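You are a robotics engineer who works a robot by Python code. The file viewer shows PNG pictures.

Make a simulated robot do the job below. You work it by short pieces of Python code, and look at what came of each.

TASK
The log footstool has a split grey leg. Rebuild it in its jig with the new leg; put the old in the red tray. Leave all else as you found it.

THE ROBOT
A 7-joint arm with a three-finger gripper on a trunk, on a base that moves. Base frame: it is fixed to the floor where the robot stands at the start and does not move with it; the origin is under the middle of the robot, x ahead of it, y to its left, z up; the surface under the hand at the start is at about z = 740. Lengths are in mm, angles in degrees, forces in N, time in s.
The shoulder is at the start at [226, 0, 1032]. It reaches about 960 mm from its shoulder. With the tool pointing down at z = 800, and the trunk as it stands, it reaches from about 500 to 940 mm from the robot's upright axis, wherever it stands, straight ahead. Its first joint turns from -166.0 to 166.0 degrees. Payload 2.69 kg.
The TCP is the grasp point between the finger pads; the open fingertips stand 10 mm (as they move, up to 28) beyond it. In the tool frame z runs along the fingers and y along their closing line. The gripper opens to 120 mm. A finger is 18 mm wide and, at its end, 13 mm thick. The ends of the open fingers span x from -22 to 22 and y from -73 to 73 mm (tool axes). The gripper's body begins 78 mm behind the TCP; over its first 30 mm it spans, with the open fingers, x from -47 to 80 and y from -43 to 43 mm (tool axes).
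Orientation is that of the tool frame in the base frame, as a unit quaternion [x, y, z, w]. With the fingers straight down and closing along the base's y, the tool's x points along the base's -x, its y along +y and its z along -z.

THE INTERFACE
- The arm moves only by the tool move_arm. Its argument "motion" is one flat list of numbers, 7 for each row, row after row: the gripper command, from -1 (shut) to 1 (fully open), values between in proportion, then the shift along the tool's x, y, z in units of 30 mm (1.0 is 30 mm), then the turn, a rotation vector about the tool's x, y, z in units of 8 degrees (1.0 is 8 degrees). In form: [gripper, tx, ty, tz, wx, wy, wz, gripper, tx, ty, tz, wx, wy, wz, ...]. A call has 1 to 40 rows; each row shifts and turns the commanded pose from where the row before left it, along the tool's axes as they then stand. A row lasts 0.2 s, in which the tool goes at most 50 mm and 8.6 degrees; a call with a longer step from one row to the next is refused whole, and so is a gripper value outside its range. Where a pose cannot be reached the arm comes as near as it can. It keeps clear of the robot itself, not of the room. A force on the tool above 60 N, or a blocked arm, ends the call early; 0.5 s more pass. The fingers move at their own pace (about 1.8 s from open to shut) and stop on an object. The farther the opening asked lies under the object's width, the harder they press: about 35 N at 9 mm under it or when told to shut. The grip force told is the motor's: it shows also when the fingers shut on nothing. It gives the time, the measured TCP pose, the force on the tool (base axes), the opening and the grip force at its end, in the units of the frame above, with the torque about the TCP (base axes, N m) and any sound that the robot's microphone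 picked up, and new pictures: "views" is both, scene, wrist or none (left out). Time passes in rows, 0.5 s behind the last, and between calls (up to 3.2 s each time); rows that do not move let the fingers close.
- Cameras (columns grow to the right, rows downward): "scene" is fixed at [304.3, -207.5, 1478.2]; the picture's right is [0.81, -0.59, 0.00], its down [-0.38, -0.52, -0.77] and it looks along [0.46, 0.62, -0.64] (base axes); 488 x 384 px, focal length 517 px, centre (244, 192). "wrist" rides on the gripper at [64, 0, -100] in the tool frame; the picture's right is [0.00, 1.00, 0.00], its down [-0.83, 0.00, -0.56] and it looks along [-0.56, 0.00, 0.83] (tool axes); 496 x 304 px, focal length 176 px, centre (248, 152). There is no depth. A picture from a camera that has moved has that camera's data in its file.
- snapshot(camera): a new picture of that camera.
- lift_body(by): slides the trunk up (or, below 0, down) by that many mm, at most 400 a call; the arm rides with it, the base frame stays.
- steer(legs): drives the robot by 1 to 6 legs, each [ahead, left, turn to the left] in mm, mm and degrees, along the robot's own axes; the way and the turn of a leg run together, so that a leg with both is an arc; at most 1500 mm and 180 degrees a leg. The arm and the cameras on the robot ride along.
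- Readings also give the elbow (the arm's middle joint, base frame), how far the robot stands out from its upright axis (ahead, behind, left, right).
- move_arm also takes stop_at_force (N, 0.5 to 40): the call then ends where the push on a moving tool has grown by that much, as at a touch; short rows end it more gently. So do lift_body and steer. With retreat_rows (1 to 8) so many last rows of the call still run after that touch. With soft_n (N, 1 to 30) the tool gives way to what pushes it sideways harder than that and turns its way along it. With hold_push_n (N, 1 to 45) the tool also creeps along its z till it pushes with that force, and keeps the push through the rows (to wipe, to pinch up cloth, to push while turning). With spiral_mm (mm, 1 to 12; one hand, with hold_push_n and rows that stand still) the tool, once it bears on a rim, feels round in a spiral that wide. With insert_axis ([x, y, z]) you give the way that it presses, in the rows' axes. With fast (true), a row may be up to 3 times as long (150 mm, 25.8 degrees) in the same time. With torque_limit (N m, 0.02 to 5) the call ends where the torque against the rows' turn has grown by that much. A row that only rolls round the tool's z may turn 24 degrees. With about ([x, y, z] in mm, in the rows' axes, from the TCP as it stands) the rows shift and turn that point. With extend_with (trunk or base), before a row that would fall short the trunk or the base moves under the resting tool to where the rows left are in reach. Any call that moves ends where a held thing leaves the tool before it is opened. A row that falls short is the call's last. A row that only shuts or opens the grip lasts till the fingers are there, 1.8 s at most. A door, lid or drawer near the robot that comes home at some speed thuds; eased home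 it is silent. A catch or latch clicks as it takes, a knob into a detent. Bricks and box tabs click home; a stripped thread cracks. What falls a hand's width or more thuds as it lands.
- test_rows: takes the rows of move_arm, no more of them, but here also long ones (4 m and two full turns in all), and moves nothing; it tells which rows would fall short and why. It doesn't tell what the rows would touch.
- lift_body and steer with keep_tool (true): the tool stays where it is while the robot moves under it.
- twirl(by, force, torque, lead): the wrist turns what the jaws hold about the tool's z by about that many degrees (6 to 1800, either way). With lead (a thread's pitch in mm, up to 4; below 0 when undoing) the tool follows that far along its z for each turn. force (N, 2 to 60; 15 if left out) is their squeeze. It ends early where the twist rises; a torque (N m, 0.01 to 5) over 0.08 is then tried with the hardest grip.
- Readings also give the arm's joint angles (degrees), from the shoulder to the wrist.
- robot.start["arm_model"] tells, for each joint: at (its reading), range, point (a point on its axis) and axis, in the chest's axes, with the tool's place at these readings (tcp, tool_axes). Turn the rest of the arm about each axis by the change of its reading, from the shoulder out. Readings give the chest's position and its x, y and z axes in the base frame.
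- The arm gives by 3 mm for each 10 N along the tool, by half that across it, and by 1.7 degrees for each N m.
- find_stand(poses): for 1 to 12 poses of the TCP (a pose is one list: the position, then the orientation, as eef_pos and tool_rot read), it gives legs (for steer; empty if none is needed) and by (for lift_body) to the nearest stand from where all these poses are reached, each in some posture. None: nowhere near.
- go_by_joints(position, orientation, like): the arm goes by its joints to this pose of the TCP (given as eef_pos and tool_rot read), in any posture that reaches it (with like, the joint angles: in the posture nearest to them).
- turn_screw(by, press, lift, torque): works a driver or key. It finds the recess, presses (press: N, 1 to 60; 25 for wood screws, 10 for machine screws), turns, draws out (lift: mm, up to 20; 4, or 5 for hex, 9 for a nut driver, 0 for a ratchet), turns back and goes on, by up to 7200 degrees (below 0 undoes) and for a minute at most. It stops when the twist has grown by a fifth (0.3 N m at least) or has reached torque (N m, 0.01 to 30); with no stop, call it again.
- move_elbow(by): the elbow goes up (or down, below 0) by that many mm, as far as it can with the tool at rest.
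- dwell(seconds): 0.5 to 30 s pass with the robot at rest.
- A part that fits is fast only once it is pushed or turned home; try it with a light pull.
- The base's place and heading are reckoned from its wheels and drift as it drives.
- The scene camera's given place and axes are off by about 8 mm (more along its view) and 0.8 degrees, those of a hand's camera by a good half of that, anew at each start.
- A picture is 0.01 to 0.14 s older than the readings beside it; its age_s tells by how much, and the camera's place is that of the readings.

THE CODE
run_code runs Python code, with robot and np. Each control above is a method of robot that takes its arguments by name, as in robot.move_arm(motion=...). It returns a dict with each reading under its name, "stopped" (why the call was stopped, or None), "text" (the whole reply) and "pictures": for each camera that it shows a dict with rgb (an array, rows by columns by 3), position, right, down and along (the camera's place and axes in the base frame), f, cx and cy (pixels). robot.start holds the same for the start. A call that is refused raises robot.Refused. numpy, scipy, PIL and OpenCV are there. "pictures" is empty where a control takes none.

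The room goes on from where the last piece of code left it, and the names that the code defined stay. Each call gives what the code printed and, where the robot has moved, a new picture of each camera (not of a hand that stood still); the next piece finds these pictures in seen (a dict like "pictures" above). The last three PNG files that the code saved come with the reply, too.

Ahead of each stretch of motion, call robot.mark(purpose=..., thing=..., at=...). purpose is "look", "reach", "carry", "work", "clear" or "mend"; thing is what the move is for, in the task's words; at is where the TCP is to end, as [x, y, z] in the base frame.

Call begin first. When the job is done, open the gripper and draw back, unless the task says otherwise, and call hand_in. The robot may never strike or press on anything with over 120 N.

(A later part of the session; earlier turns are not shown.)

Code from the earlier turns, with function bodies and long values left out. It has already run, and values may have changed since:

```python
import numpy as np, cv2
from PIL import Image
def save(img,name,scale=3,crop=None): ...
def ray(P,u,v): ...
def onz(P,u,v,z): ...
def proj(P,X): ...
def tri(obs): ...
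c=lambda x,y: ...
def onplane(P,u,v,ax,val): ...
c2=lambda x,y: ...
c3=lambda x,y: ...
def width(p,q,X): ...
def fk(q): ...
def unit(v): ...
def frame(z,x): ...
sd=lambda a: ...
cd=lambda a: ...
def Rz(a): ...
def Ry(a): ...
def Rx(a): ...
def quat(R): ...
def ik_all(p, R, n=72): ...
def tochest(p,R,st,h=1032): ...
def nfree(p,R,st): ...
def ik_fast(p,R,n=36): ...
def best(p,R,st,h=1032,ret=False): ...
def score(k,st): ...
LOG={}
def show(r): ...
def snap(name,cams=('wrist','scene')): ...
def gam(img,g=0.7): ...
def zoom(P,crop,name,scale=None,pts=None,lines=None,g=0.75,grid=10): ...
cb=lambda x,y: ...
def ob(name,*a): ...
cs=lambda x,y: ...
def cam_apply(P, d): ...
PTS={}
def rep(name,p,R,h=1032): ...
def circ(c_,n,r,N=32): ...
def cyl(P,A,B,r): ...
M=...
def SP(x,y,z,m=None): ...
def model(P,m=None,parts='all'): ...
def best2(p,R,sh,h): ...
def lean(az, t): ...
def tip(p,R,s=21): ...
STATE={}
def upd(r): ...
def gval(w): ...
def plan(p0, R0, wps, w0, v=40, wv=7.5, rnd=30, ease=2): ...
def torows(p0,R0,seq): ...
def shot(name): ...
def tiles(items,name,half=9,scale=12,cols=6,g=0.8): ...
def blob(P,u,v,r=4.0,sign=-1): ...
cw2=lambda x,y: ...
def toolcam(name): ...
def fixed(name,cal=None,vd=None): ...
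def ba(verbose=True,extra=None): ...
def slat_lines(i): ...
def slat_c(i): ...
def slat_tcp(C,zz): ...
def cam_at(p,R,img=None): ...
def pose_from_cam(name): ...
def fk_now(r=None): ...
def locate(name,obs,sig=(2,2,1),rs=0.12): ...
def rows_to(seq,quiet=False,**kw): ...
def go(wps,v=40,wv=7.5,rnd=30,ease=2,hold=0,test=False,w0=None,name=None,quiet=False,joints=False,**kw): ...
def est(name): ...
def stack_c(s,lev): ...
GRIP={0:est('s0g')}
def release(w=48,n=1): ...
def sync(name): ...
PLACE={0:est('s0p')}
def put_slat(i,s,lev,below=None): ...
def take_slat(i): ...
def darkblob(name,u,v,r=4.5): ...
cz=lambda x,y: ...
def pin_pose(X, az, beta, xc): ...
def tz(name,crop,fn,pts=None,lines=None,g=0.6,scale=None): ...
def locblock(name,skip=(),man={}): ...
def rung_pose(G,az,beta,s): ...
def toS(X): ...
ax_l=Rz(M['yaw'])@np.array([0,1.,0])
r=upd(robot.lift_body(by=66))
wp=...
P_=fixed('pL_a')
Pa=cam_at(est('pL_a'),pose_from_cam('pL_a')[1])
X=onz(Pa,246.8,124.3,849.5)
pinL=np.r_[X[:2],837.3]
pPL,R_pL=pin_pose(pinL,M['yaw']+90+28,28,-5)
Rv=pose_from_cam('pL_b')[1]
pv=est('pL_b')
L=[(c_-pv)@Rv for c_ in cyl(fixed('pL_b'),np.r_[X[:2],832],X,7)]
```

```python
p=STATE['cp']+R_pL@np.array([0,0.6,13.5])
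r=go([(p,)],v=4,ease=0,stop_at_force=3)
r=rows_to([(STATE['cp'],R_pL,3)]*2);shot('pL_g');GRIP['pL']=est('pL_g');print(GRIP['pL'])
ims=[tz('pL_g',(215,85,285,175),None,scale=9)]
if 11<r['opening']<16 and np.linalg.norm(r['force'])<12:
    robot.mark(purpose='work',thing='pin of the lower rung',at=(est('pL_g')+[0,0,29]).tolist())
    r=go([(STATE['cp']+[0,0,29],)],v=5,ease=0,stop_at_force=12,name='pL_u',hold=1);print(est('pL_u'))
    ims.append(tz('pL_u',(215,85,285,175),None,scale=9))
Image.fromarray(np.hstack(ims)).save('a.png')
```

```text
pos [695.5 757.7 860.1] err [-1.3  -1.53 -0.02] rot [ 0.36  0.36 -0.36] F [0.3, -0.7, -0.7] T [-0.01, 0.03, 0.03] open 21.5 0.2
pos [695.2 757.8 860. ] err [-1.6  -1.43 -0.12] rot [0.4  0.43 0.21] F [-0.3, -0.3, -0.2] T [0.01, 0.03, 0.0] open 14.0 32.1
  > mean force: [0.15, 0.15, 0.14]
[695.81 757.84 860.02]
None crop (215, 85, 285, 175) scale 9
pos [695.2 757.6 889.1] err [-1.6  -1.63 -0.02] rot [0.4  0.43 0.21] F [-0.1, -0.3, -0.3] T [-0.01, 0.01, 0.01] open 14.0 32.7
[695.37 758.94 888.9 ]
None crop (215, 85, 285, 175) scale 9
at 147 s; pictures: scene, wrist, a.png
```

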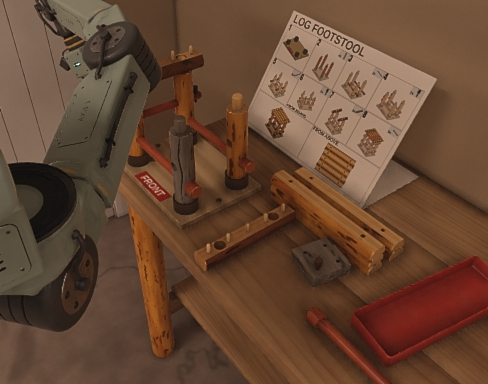

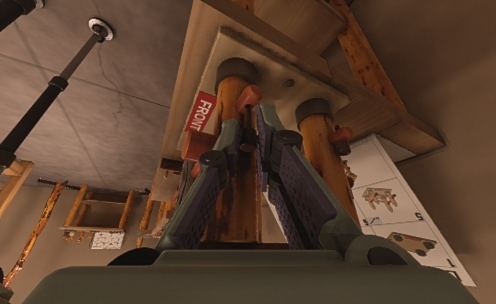

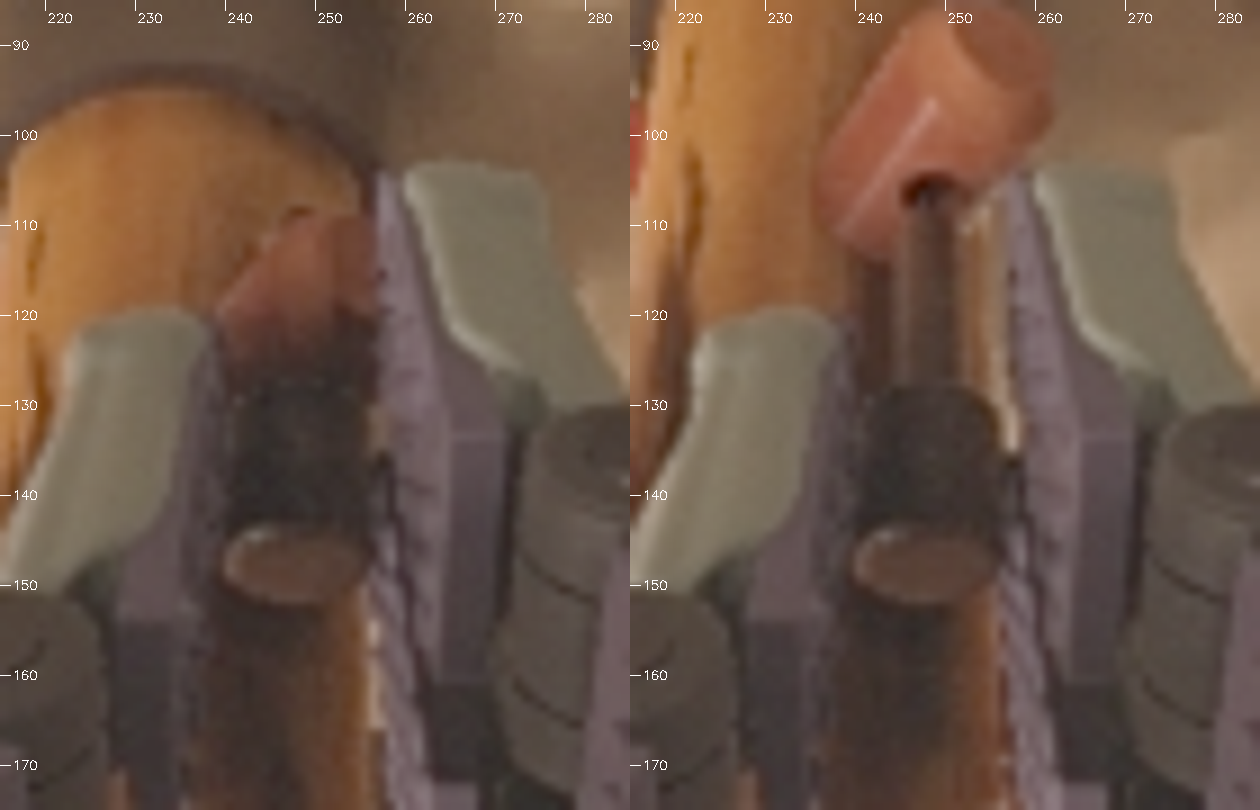

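```python
sync('pL_u');p=STATE['cp']
OFFL=np.array([9.2,-14.4,-52.5])
HB=PTS['hb']+(est('pR_p')*0)
pK=np.array([817.2+1.0,260.8+0.8,762.5])-OFFL
robot.mark(purpose='carry',thing='pin of the lower rung',at=(pK+[0,0,-20]).tolist())
wp=[(p+[0,0,9],),(p+[-16,26,22],),([640,800,922],),([585,745,925],),([585,520,925],),([760,320,900],),(pK+[0,0,45],),(pK+[0,0,8],)]
go(wp[:2],v=12,ease=0,rnd=4,quiet=True)
go(wp[2:],rnd=28,joints=True,name='pL_k',hold=1)
pv,Rv=locblock('pL_k',skip=('ha','hb'))
tz('pL_k',(215,85,285,175),'a.png',scale=10,pts=[Rv.T@(PTS['hb']-pv)])
```

```text
pos [808.1 274.8 819.9] err [-0.9 -1.2 -3.1] rot [ 0.1   0.03 -0.06] F [0.7, -0.4, -0.4] T [-0.02, -0.04, 0.0] open 14.0 32.3
   q [41.5, 107.3, -100.7, 121.8, -98.4, 93.4, -39.2] elbow [647.3, 43.6, 1132.8] chest z 1034.5
[809.98 273.36 812.15] [808.03 275.08 820.38] [ 3.84  5.77 -3.3  -5.03]
a.png crop (215, 85, 285, 175) scale 10
at 153 s; pictures: scene, wrist, a.png
```

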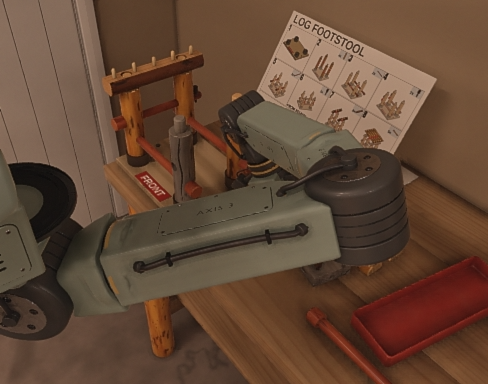

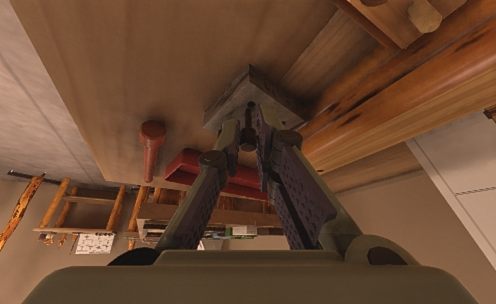

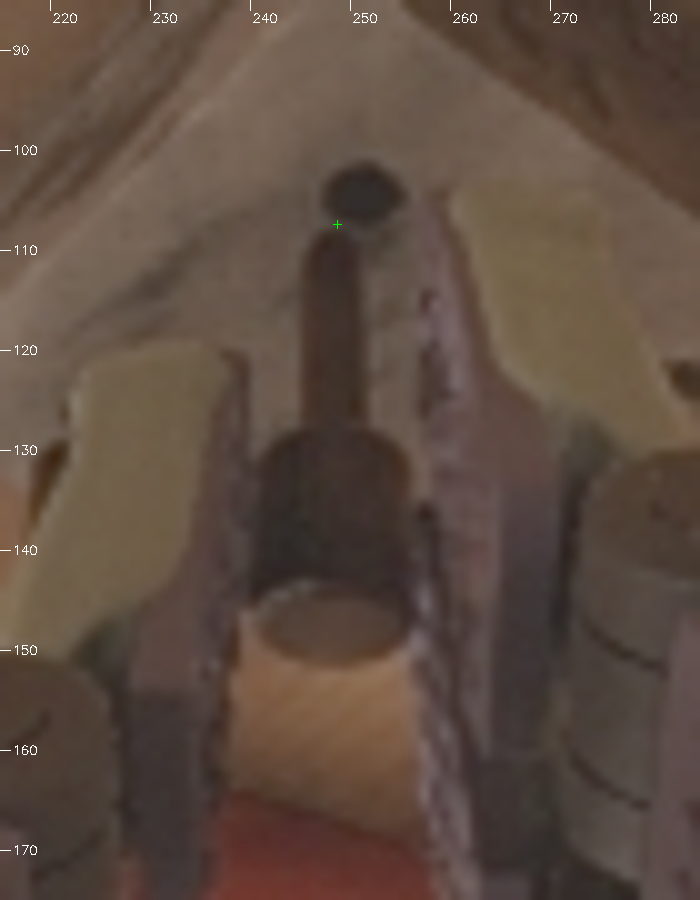

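```python
e1L=np.array([cd(119.17),sd(119.17),0])
p=STATE['cp']+R_pL[:,1]*2.8+e1L*1.0
rows_to([(p+[0,0,0],R_pL,3),(p+[0,0,-1],R_pL,3)]+[(p+[0,0,-z],R_pL,3) for z in np.arange(3,30,3)],stop_at_force=6);shot('pL_p')
print(est('pL_p')-est('pL_k'))
tz('pL_p',(215,85,285,175),'a.png',scale=9)
```

```text
pos [810.5 276.9 813.5] err [-0.46 -1.34 17.5 ] rot [0.29 0.18 0.03] F [0.0, -0.4, -0.2] T [0.0, 0.0, 0.0] open 14.0 32.3
  > stopped in row 6: the force on the tool changed by as much as was asked; the commanded pose now lies on the row's line, as far along as the tool got
[ 2.06  2.97 -5.88]
a.png crop (215, 85, 285, 175) scale 9
at 154 s; pictures: scene, wrist, a.png
```

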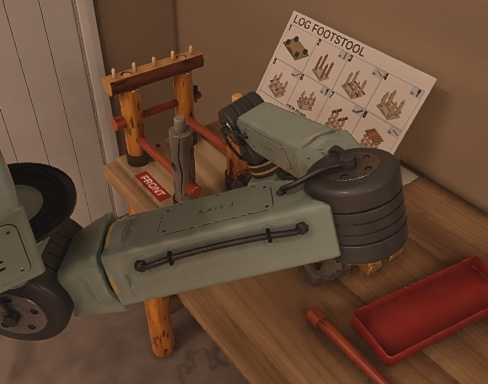

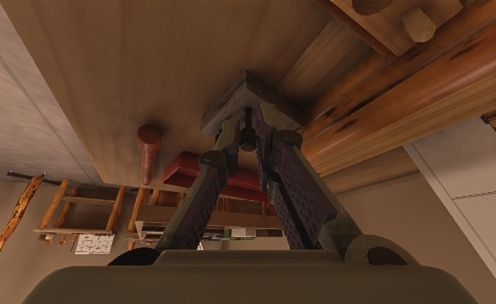

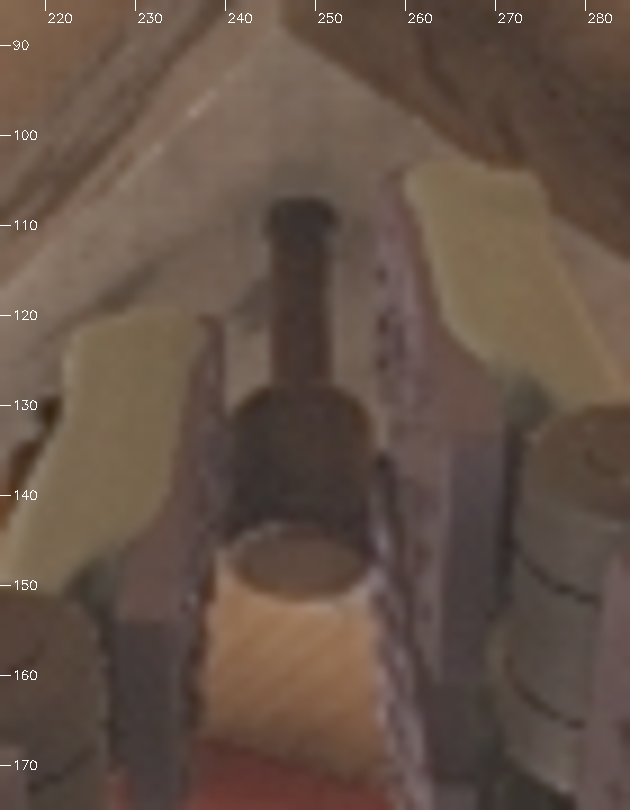

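```python
p=STATE['cp']
r=rows_to([(p+[0,0,-1.5],R_pL,3),(p+[0,0,-3],R_pL,3)]+[(p+[0,0,-3],R_pL,3)]*2,stop_at_force=14);shot('pL_p2')
print(est('pL_p2')-est('pL_k'),'e1',np.array(r['force'])@e1L,'y',np.array(r['force'])@R_pL[:,1])
Image.fromarray(np.hstack([tz(n,(236,98,262,132),None,scale=16,g=0.45) for n in('pL_k','pL_p','pL_p2')])).save('a.png')
```

```text
pos [811.  277.  811.7] err [ 0.04 -1.24  1.2 ] rot [ 0.16  0.12 -0.07] F [0.7, 0.5, 0.9] T [0.0, -0.01, 0.01] open 14.0 32.7
  > mean force: [0.18, 0.23, -0.18]
[ 2.26  2.27 -8.33] e1 0.0954069282122153 y 0.85492544590105
None crop (236, 98, 262, 132) scale 16
None crop (236, 98, 262, 132) scale 16
None crop (236, 98, 262, 132) scale 16
at 155 s; pictures: scene, wrist, a.png
```

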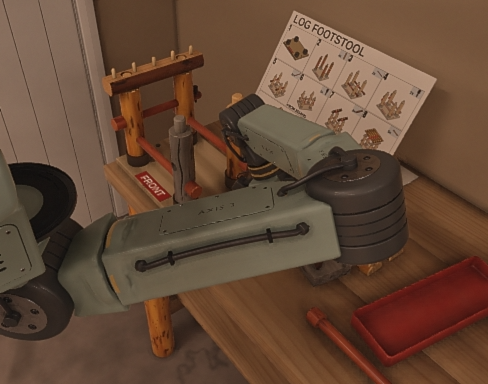

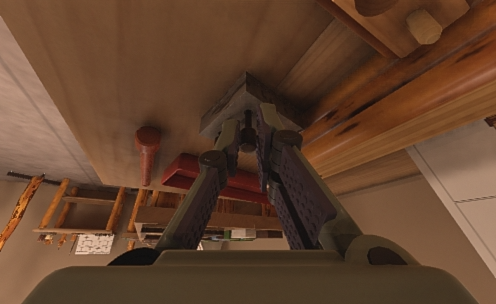

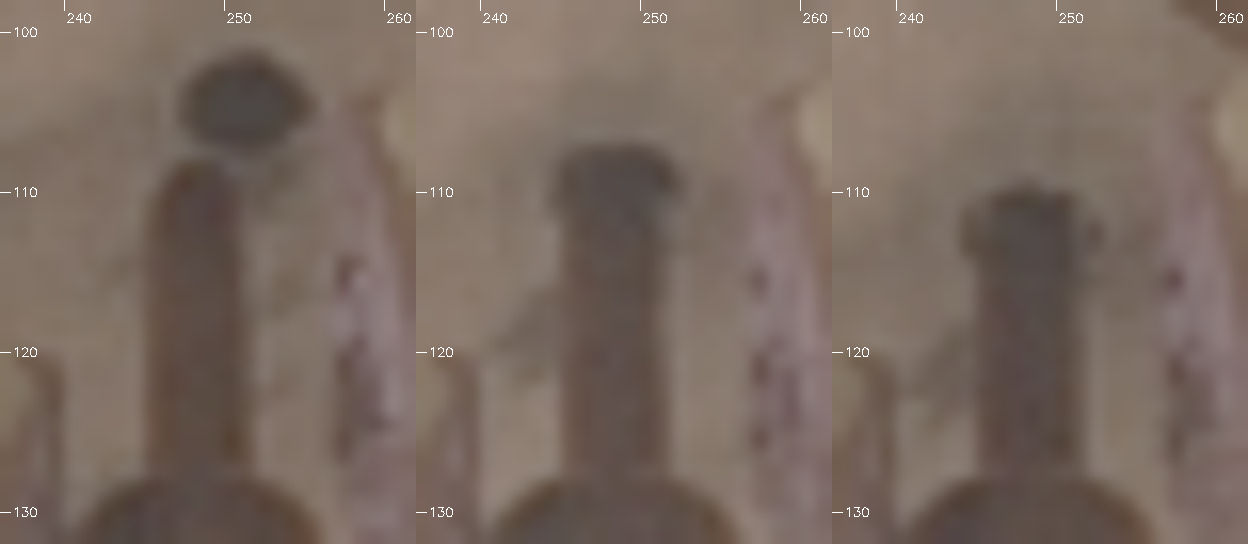

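```python
p=STATE['cp']
r=rows_to([(p+[0,0,-z],R_pL,3) for z in np.arange(3,24,3)],stop_at_force=7);shot('pL_p')
print(est('pL_p')-est('pL_k'))
tz('pL_p',(215,85,285,175),'a.png',scale=8)
def pose_l(G,beta,s): return rung_pose(G,271.17,beta,s)
for beta,s in((18,6.5),(25,5)):
    pLo,R_l=pose_l(SP(-M['a'],-M['b']-41,823.8),beta,s)
    for d in (0,100,200,290,450):
        pc,Rc=tochest(pLo-ax_l*d,R_l,(135.6,241.5,0.4),1034);Q,E,m,W,ps=ik_fast(pc,Rc,72);ok=(Q[:,5]>0)&(ps>=60)&(ps<=100)
        print(beta,d,[np.round(Q[i]).astype(int).tolist() for i in np.where(ok)[0][[0,4,-1]]])
```

```text
pos [809.5 277.7 798.7] err [-1.46 -0.54  9.2 ] rot [-0.05 -0.07 -0.28] F [-0.4, 1.0, 0.2] T [0.01, -0.03, 0.01] open 14.0 32.4
  > stopped in row 7: the force on the tool changed by as much as was asked; the commanded pose now lies on the row's line, as far along as the tool got
[  2.06   2.97 -21.27]
a.png crop (215, 85, 285, 175) scale 8
18 0 [[40, 119, -99, 127, -67, 48, 167], [42, 101, -90, 127, -79, 65, 174], [40, 83, -81, 127, -88, 83, 176]]
18 100 [[58, 120, -98, 132, -62, 49, 152], [59, 101, -89, 132, -75, 66, 160], [58, 83, -81, 132, -84, 84, 163]]
18 200 [[74, 119, -98, 131, -57, 52, 133], [75, 101, -89, 131, -70, 69, 142], [74, 83, -81, 131, -79, 86, 147]]
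18 290 [[84, 119, -100, 127, -53, 57, 116], [86, 101, -90, 127, -66, 72, 126], [85, 83, -81, 127, -76, 89, 132]]
18 450 [[93, 117, -105, 110, -49, 67, 91], [95, 101, -92, 110, -63, 81, 100], [94, 84, -81, 110, -75, 96, 106]]
25 0 [[45, 119, -100, 129, -64, 41, 162], [47, 101, -91, 129, -78, 58, 169], [46, 83, -82, 129, -87, 76, 172]]
25 100 [[62, 119, -99, 132, -57, 43, 143], [64, 101, -90, 132, -71, 60, 153], [63, 82, -82, 132, -81, 77, 158]]
25 200 [[77, 119, -100, 130, -50, 49, 123], [79, 101, -91, 130, -65, 64, 135], [78, 83, -82, 130, -75, 81, 141]]
25 290 [[86, 118, -102, 124, -45, 55, 107], [89, 100, -92, 124, -60, 69, 119], [88, 83, -82, 124, -71, 86, 126]]
25 450 [[93, 115, -107, 105, -42, 69, 84], [96, 100, -94, 105, -57, 81, 95], [95, 84, -82, 105, -69, 95, 102]]
at 157 s; pictures: scene, wrist, a.png
```

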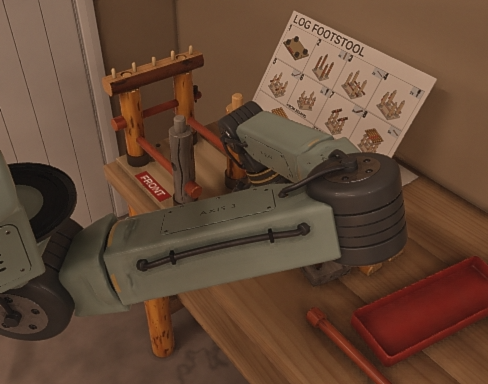

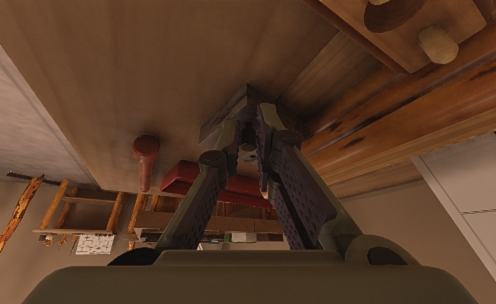

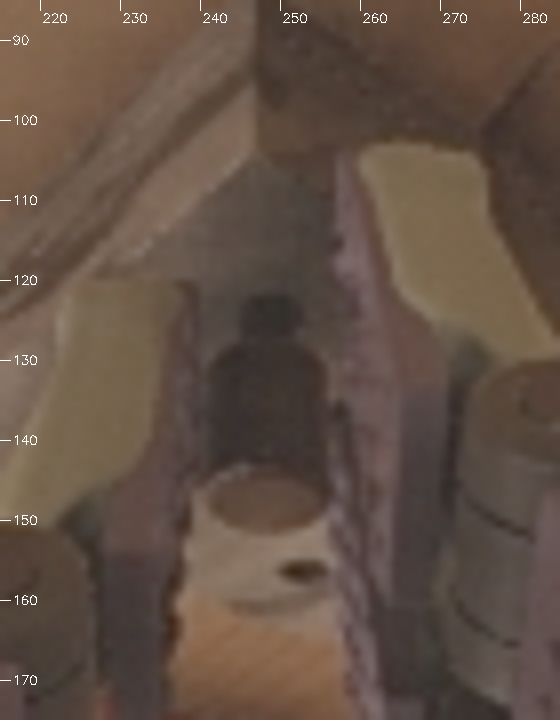

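```python
PLACE['pL']=est('pL_p')
robot.mark(purpose='clear',thing='pin of the lower rung',at=(est('pL_p')-R_pL[:,2]*40).tolist())
release(24,2);shot('pL_r');sync('pL_r');p=STATE['cp']
pLo,R_l=pose_l(SP(-M['a'],-M['b']-41,823.8),22,6);print(pLo)
wp=[(p-R_pL[:,2]*35,),([800,285,870],lean(85,15),30),([780,290,885],lean(20,10),38),([745,340,890],lean(-45,15)),([714,420,880],lean(-84,21)),(pLo-R_l[:,2]*32,R_l)]
go(wp+[(pLo,)],test=True,wv=8.3,rnd=20,ease=1)
tz('pL_r',(215,85,285,175),'a.png',scale=8)
```

```text
> mean force: [-0.18, 0.1, 0.54]
[711.88 460.84 844.2 ]
29 every row is in reach
a.png crop (215, 85, 285, 175) scale 8
at 158 s; pictures: scene, wrist, a.png
```

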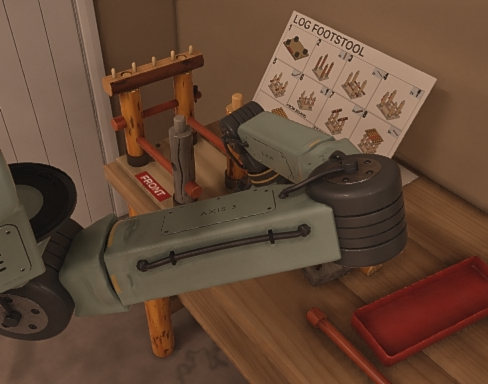

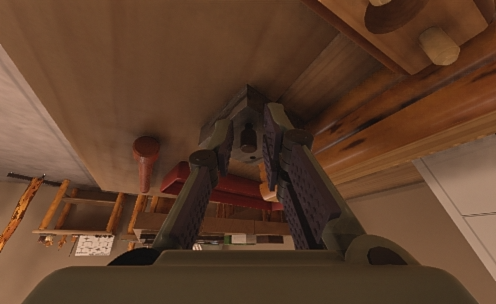

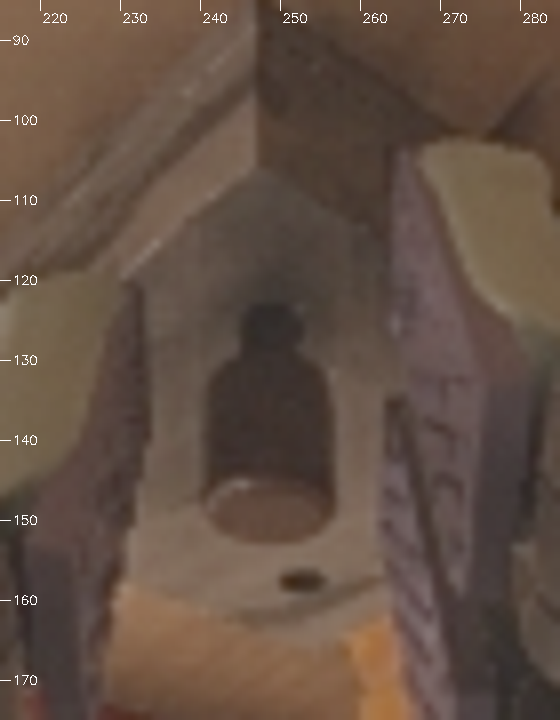

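```python
robot.mark(purpose='reach',thing='lower front rung',at=pLo.tolist())
go(wp,wv=8.3,rnd=20,ease=1,joints=True,name='l_a',hold=1);sync('l_a')
P_=fixed('l_a');zoom(P_,(190,70,310,250),'a.png',lines=model(P_));zoom(P_,(190,70,310,250),'b.png')
```

```text
pos [713.1 445.8 873.8] err [ 0.98 -3.05 -0.07] rot [0.33 0.42 0.07] F [0.0, 0.3, 0.2] T [-0.02, 0.06, -0.02] open 37.5 0.1
   q [48.1, 112.7, -90.8, 128.4, -65.9, 53.9, 164.3] elbow [611.9, 20.2, 1169.3] chest z 1034.4
a.png crop (190, 70, 310, 250) scale 5
b.png crop (190, 70, 310, 250) scale 5
at 164 s; pictures: scene, wrist, a.png, b.png
```

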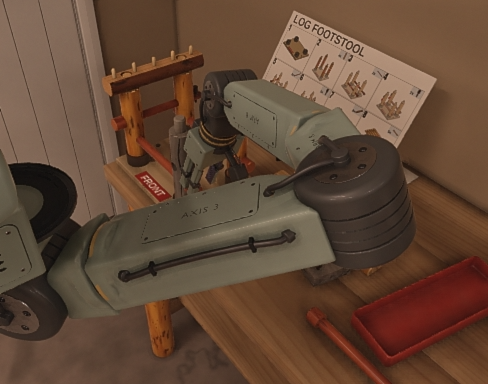

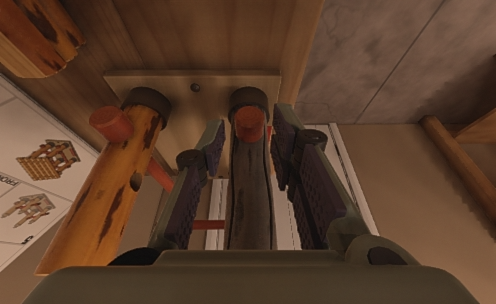

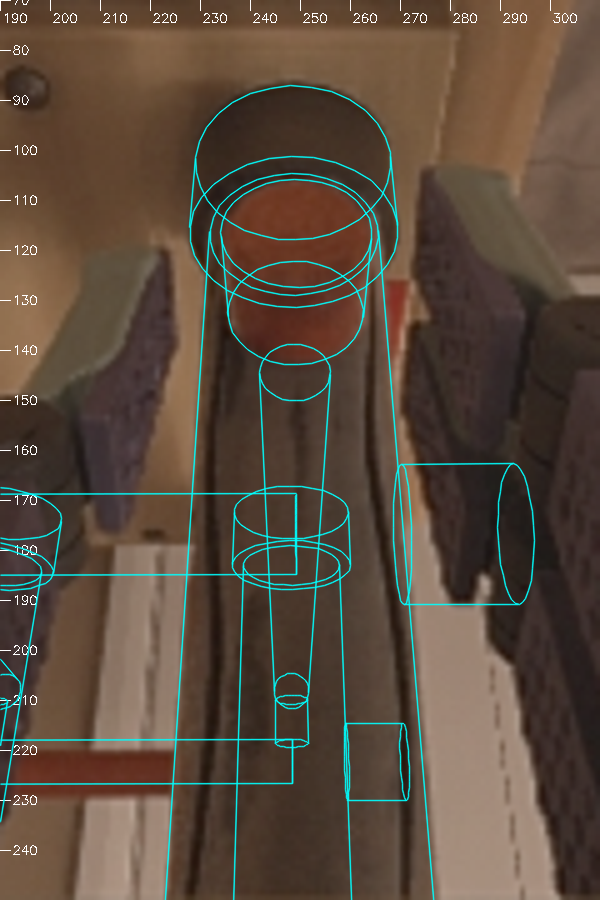

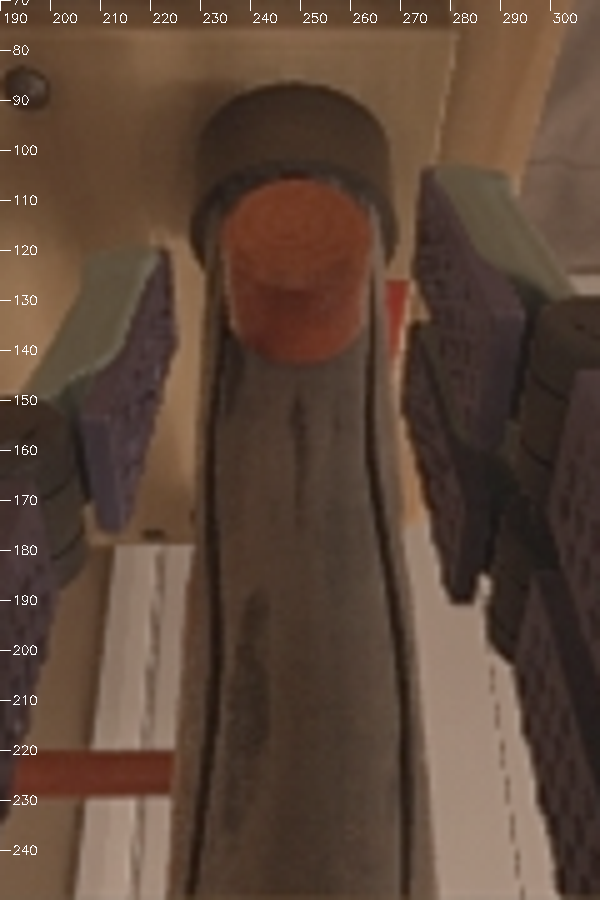

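```python
Pa=cam_at(est('l_a'),pose_from_cam('l_a')[1]);F_=onz(Pa,249.7,116.5,823.8);print(toS(F_))
pLo,R_l=pose_l(F_+ax_l*3.0,22,6.3);print(pLo)
go([(pLo-R_l[:,2]*13,),],v=14,ease=1,name='l_b');sync('l_b')
go([(pLo,)],v=5,ease=0,stop_at_force=4)
r=rows_to([(STATE['cp'],R_l,16)]*2);shot('l_g');GRIP['l']=est('l_g');print(GRIP['l'],r['joint angles'])
ims=[tz('l_g',(205,110,295,255),None,scale=6,pts=[[0,0,21.7]])]
if 25<r['opening']<29 and np.linalg.norm(r['force'])<8:
    p0=STATE['cp'].copy()
    robot.mark(purpose='work',thing='lower front rung',at=(est('l_g')-ax_l*280).tolist())
    r=go([(p0-ax_l*72,)],v=5,ease=0,stop_at_force=15,name='l_1',joints=True);print(toS(est('l_1'))-toS(est('l_g')))
    ims.append(tz('l_1',(205,110,295,255),None,scale=6))
Image.fromarray(np.hstack(ims)).save('a.png')
```

```text
[ -66.83 -145.18  823.8 ]
[711.35 460.66 843.92]
pos [709.5 455.6 855.6] err [-1.95 -0.19 -0.37] rot [0.33 0.39 0.23] F [-0.3, 0.5, 0.2] T [-0.01, 0.07, 0.01] open 37.5 0.0
pos [712.3 461.  844.5] err [0.95 0.34 0.58] rot [0.33 0.39 0.23] F [0.4, -0.7, -0.6] T [-0.03, 0.0, 0.04] open 37.5 0.1
pos [712.2 461.1 844.5] err [0.85 0.44 0.58] rot [0.33 0.39 0.23] F [0.1, 0.4, -0.6] T [0.03, -0.01, 0.04] open 27.1 34.7
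  > mean force: [0.19, -0.06, 0.1]
[712.35 461.45 844.87] [44.3, 112.0, -95.8, 128.4, -70.3, 50.4, 167.1]
None crop (205, 110, 295, 255) scale 6
pos [714.2 388.7 845.9] err [1.38 0.03 1.98] rot [0.33 0.39 0.23] F [-0.5, 0.4, -0.6] T [-0.06, -0.01, 0.01] open 27.1 35.1
   q [57.3, 109.9, -93.8, 131.5, -67.9, 53.4, 156.7] elbow [576.7, -21.9, 1154.1] chest z 1034.7
[  0.08 -72.66   1.46]
None crop (205, 110, 295, 255) scale 6
at 171 s; pictures: scene, wrist, a.png
```

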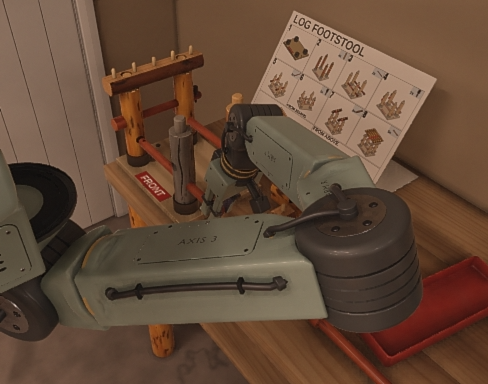

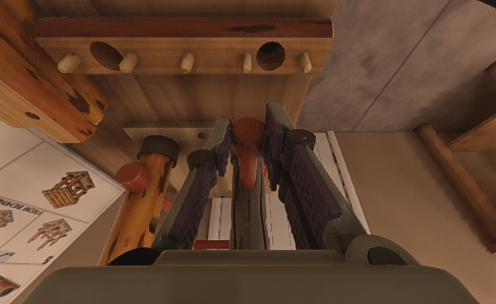

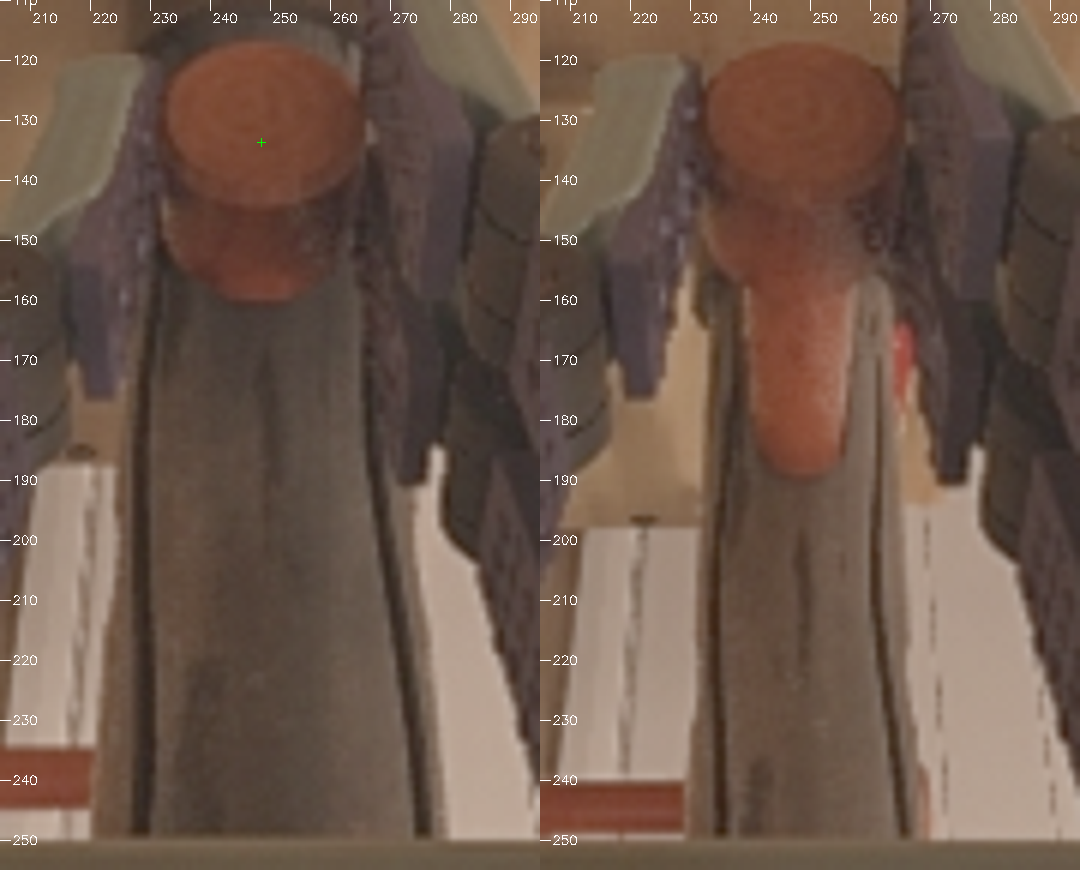

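```python
r=go([(p0-ax_l*279+[0,0,-0.6],)],v=5.4,ease=0,stop_at_force=15,name='l_3',joints=True);print(toS(est('l_3'))-toS(est('l_g')))
tz('l_3',(220,170,280,255),'a.png',scale=11)
zoom(LOG['l_1_s'],(110,110,230,220),'b.png')
```

```text
pos [718.9 182.3 843.5] err [1.85 0.58 0.18] rot [0.33 0.39 0.23] F [-0.8, -0.6, 0.3] T [-0.04, 0.0, -0.02] open 27.1 35.3
   q [86.2, 104.0, -92.3, 125.8, -60.6, 67.4, 122.0] elbow [423.2, -102.1, 1118.1] chest z 1032.4
[   1.8  -278.92   -1.16]
a.png crop (220, 170, 280, 255) scale 11
b.png crop (110, 110, 230, 220) scale 9
at 179 s; pictures: scene, wrist, a.png, b.png
```

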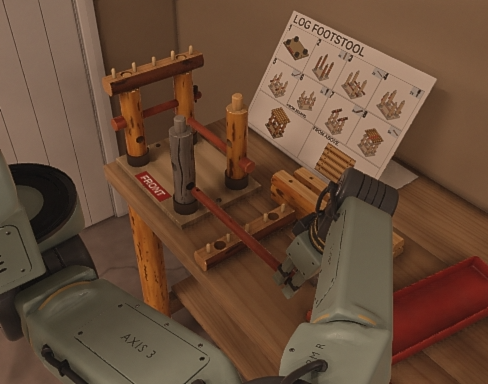

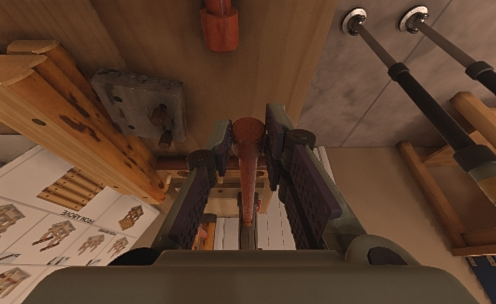

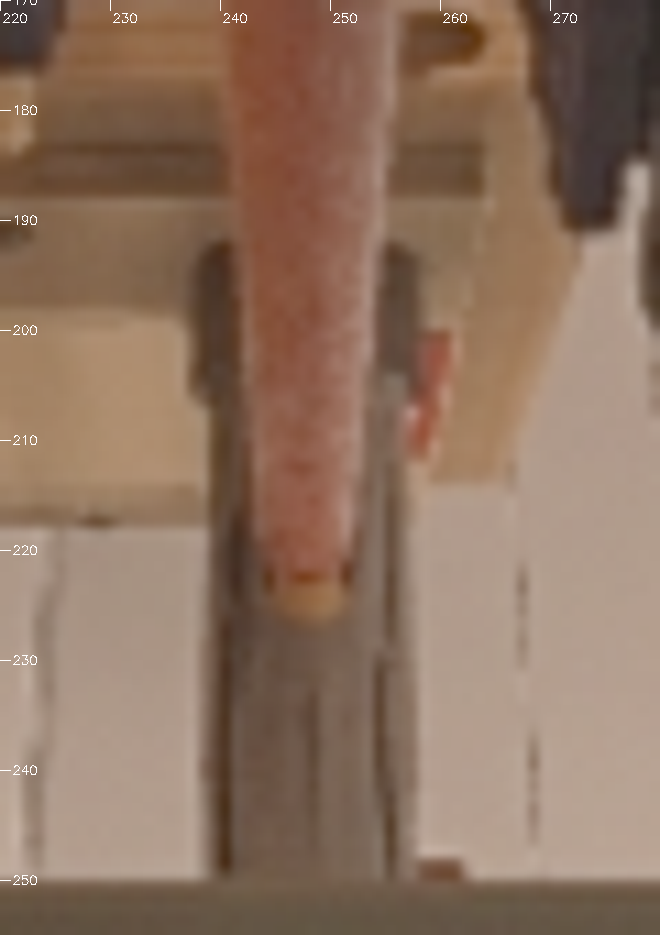

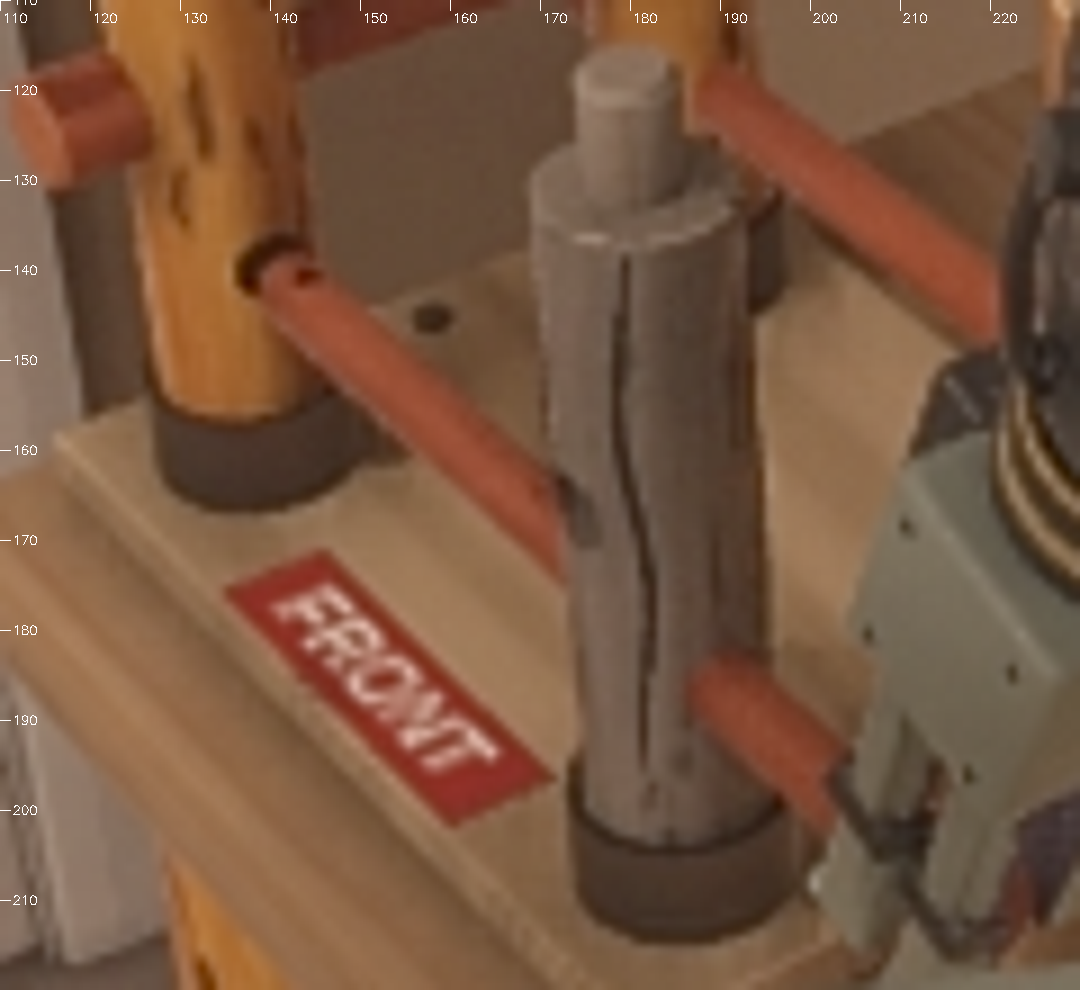

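```python
sync('l_3');p=STATE['cp']
R_lt=lean(271.17,20.7);pLt=np.array([694,15,774.3])
robot.mark(purpose='carry',thing='lower front rung',at=pLt.tolist())
go([(p+[0,-25,0],),([697,40,835],R_lt),(pLt+[0,0,35],),(pLt+[0,0,9],)],v=35,rnd=15,joints=True,name='l_k');sync('l_k')
r=go([(pLt+[0,0,6],),(pLt+[0,0,-6],)],v=2.5,ease=0,rnd=0,stop_at_force=3,name='l_p');print(est('l_p'));PLACE['l']=est('l_p')
if r['stopped']:
    robot.mark(purpose='clear',thing='lower front rung',at=(est('l_p')+[0,-10,40]).tolist())
    release(37,2);shot('l_r')
Image.fromarray(np.hstack([tz(n,(215,105,285,240),None,scale=7) for n in('l_p','l_r') if n+'_w' in LOG])).save('a.png')
```

```text
pos [692.7  15.5 781.2] err [-1.3  0.5 -2.1] rot [0.49 0.09 0.16] F [0.2, -1.2, 0.0] T [0.0, 0.02, 0.0] open 27.1 35.0
   q [99.0, 96.7, -99.5, 112.7, -66.0, 75.4, 97.0] elbow [343.8, -118.3, 1068.6] chest z 1033.0
pos [695.2  13.1 774. ] err [ 1.2 -1.9  5.7] rot [0.49 0.09 0.16] F [-0.1, -0.1, 1.2] T [-0.03, 0.03, 0.02] open 27.1 35.1
  > stopped in row 6: the force on the tool changed by as much as was asked; the commanded pose now lies on the row's line, as far along as the tool got
[695.46  13.36 774.51]
  > mean force: [-0.35, -0.02, 0.05]
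None crop (215, 105, 285, 240) scale 7
None crop (215, 105, 285, 240) scale 7
at 184 s; pictures: scene, wrist, a.png
```

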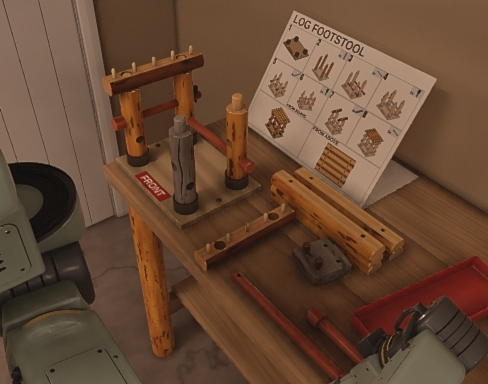

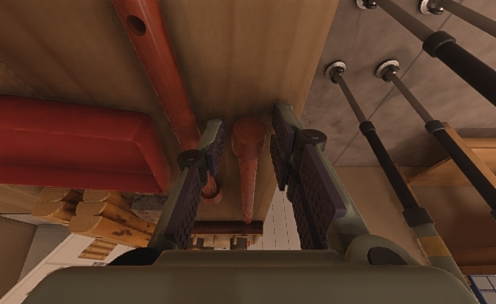

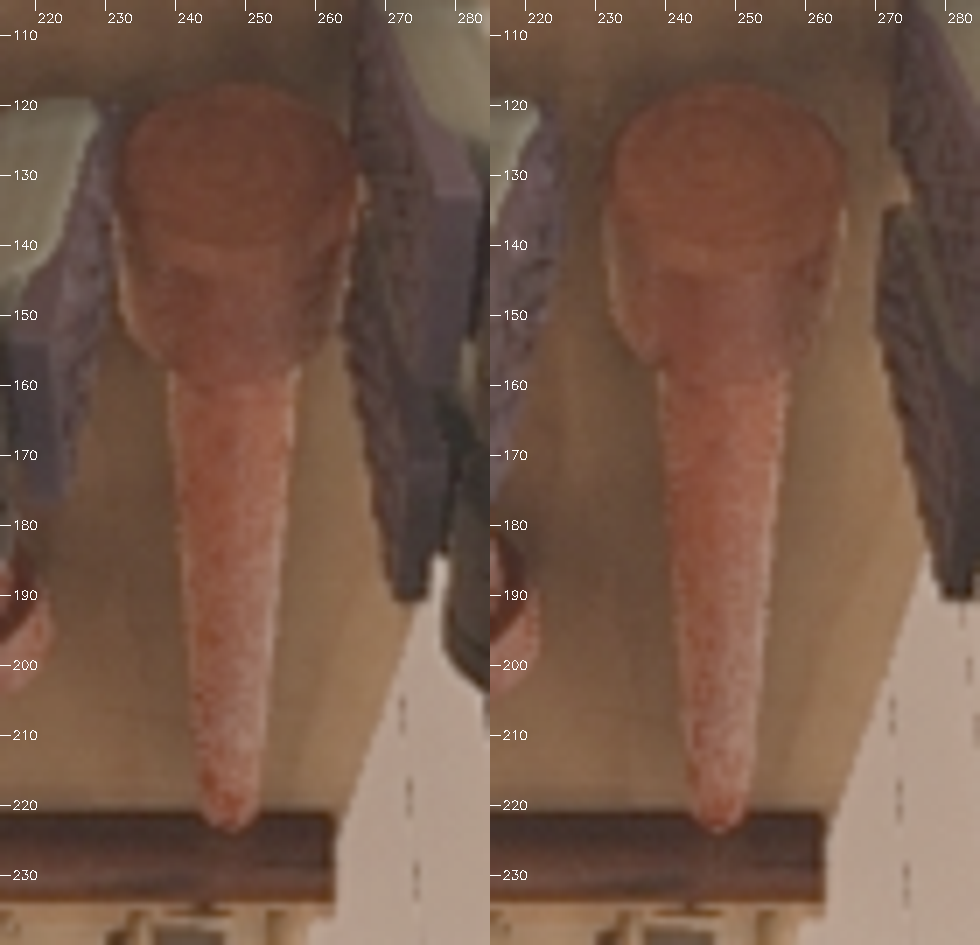

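```python
sync('l_r');p=STATE['cp']
def leg_pose(G,az,beta=45,s=9):
    R=lean(az,beta);return np.array(G)-R[:,2]*(27.4-s),R
G_old=SP(-M['a']-0.4,-M['b'],900)
pG,R_g=leg_pose(G_old,271.17);print(pG)
robot.mark(purpose='reach',thing='split grey leg',at=pG.tolist())
wp=[(p-R_lt[:,2]*40,),([702,120,890],lean(271.17,30),58),([712,380,950],R_g),(pG-R_g[:,2]*42,)]
go(wp+[(pG,),(pG+[0,0,45],)],test=True,rnd=30)
go(wp,rnd=30,joints=True,name='g_a',hold=1);sync('g_a')
P_=fixed('g_a');zoom(P_,(170,0,330,250),'a.png',lines=model(P_),scale=4)
```

```text
[710.74 497.05 913.01]
18 every row is in reach
pos [709.9 467.3 944.5] err [-1.45 -0.06  1.79] rot [ 0.18  0.48 -0.  ] F [0.8, -0.5, -0.4] T [-0.02, 0.01, -0.02] open 57.7 0.1
   q [59.2, 111.5, -86.1, 130.5, -46.7, 38.3, 146.0] elbow [563.0, -25.9, 1167.6] chest z 1033.1
a.png crop (170, 0, 330, 250) scale 4
at 187 s; pictures: scene, wrist, a.png
```

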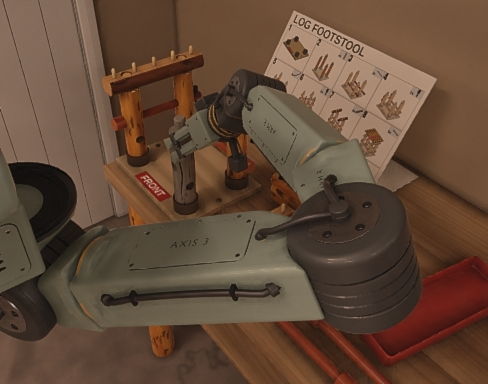

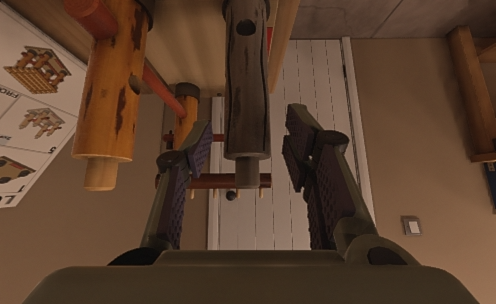

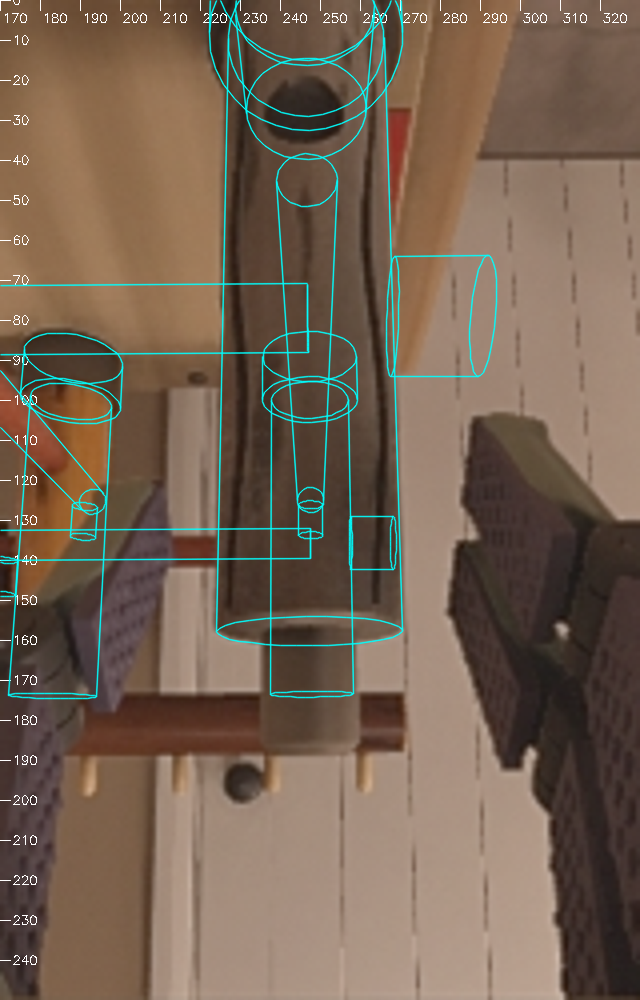

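```python
go([(pG+[0.6,0,0],)],v=12,ease=1,stop_at_force=6,name='g_b')
r=rows_to([(STATE['cp'],R_g,30)]*2);shot('g_g');GRIP['g']=est('g_g');print(GRIP['g'],GRIP['g']-pG)
ims=[tz('g_g',(195,0,305,250),None,scale=4)]
if 39<r['opening']<45 and np.linalg.norm(r['force'])<10:
    robot.mark(purpose='work',thing='split grey leg',at=(est('g_g')+[0,0,34]).tolist())
    r=go([(STATE['cp']+[0,0,34],)],v=5,ease=0,stop_at_force=20,name='g_u',hold=2);print(est('g_u')-GRIP['g'])
    ims.append(tz('g_u',(195,0,305,250),None,scale=4))
Image.fromarray(np.hstack(ims)).save('a.png')
zoom(LOG['g_u_s'],(150,130,230,230),'b.png')
```

```text
pos [712.7 496.8 914.4] err [ 1.36 -0.25  1.39] rot [ 0.33  0.49 -0.01] F [0.3, -0.3, 0.1] T [0.05, -0.03, 0.03] open 57.7 0.0
pos [712.6 496.8 914.4] err [ 1.26 -0.25  1.39] rot [ 0.33  0.49 -0.01] F [0.1, 0.5, -0.2] T [0.01, 0.0, 0.02] open 43.3 34.9
  > mean force: [-0.13, 0.19, 0.18]
[712.42 496.72 914.42] [ 1.68 -0.33  1.41]
None crop (195, 0, 305, 250) scale 4
pos [712.  497.5 949.5] err [0.66 0.45 2.49] rot [ 0.33  0.49 -0.01] F [-0.3, 0.0, -2.2] T [0.01, 0.01, 0.03] open 43.3 34.4
  > mean force: [-0.16, 0.18, -1.44]
[-1.26  0.78 35.31]
None crop (195, 0, 305, 250) scale 4
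b.png crop (150, 130, 230, 230) scale 10
at 193 s; pictures: scene, wrist, a.png, b.png
```

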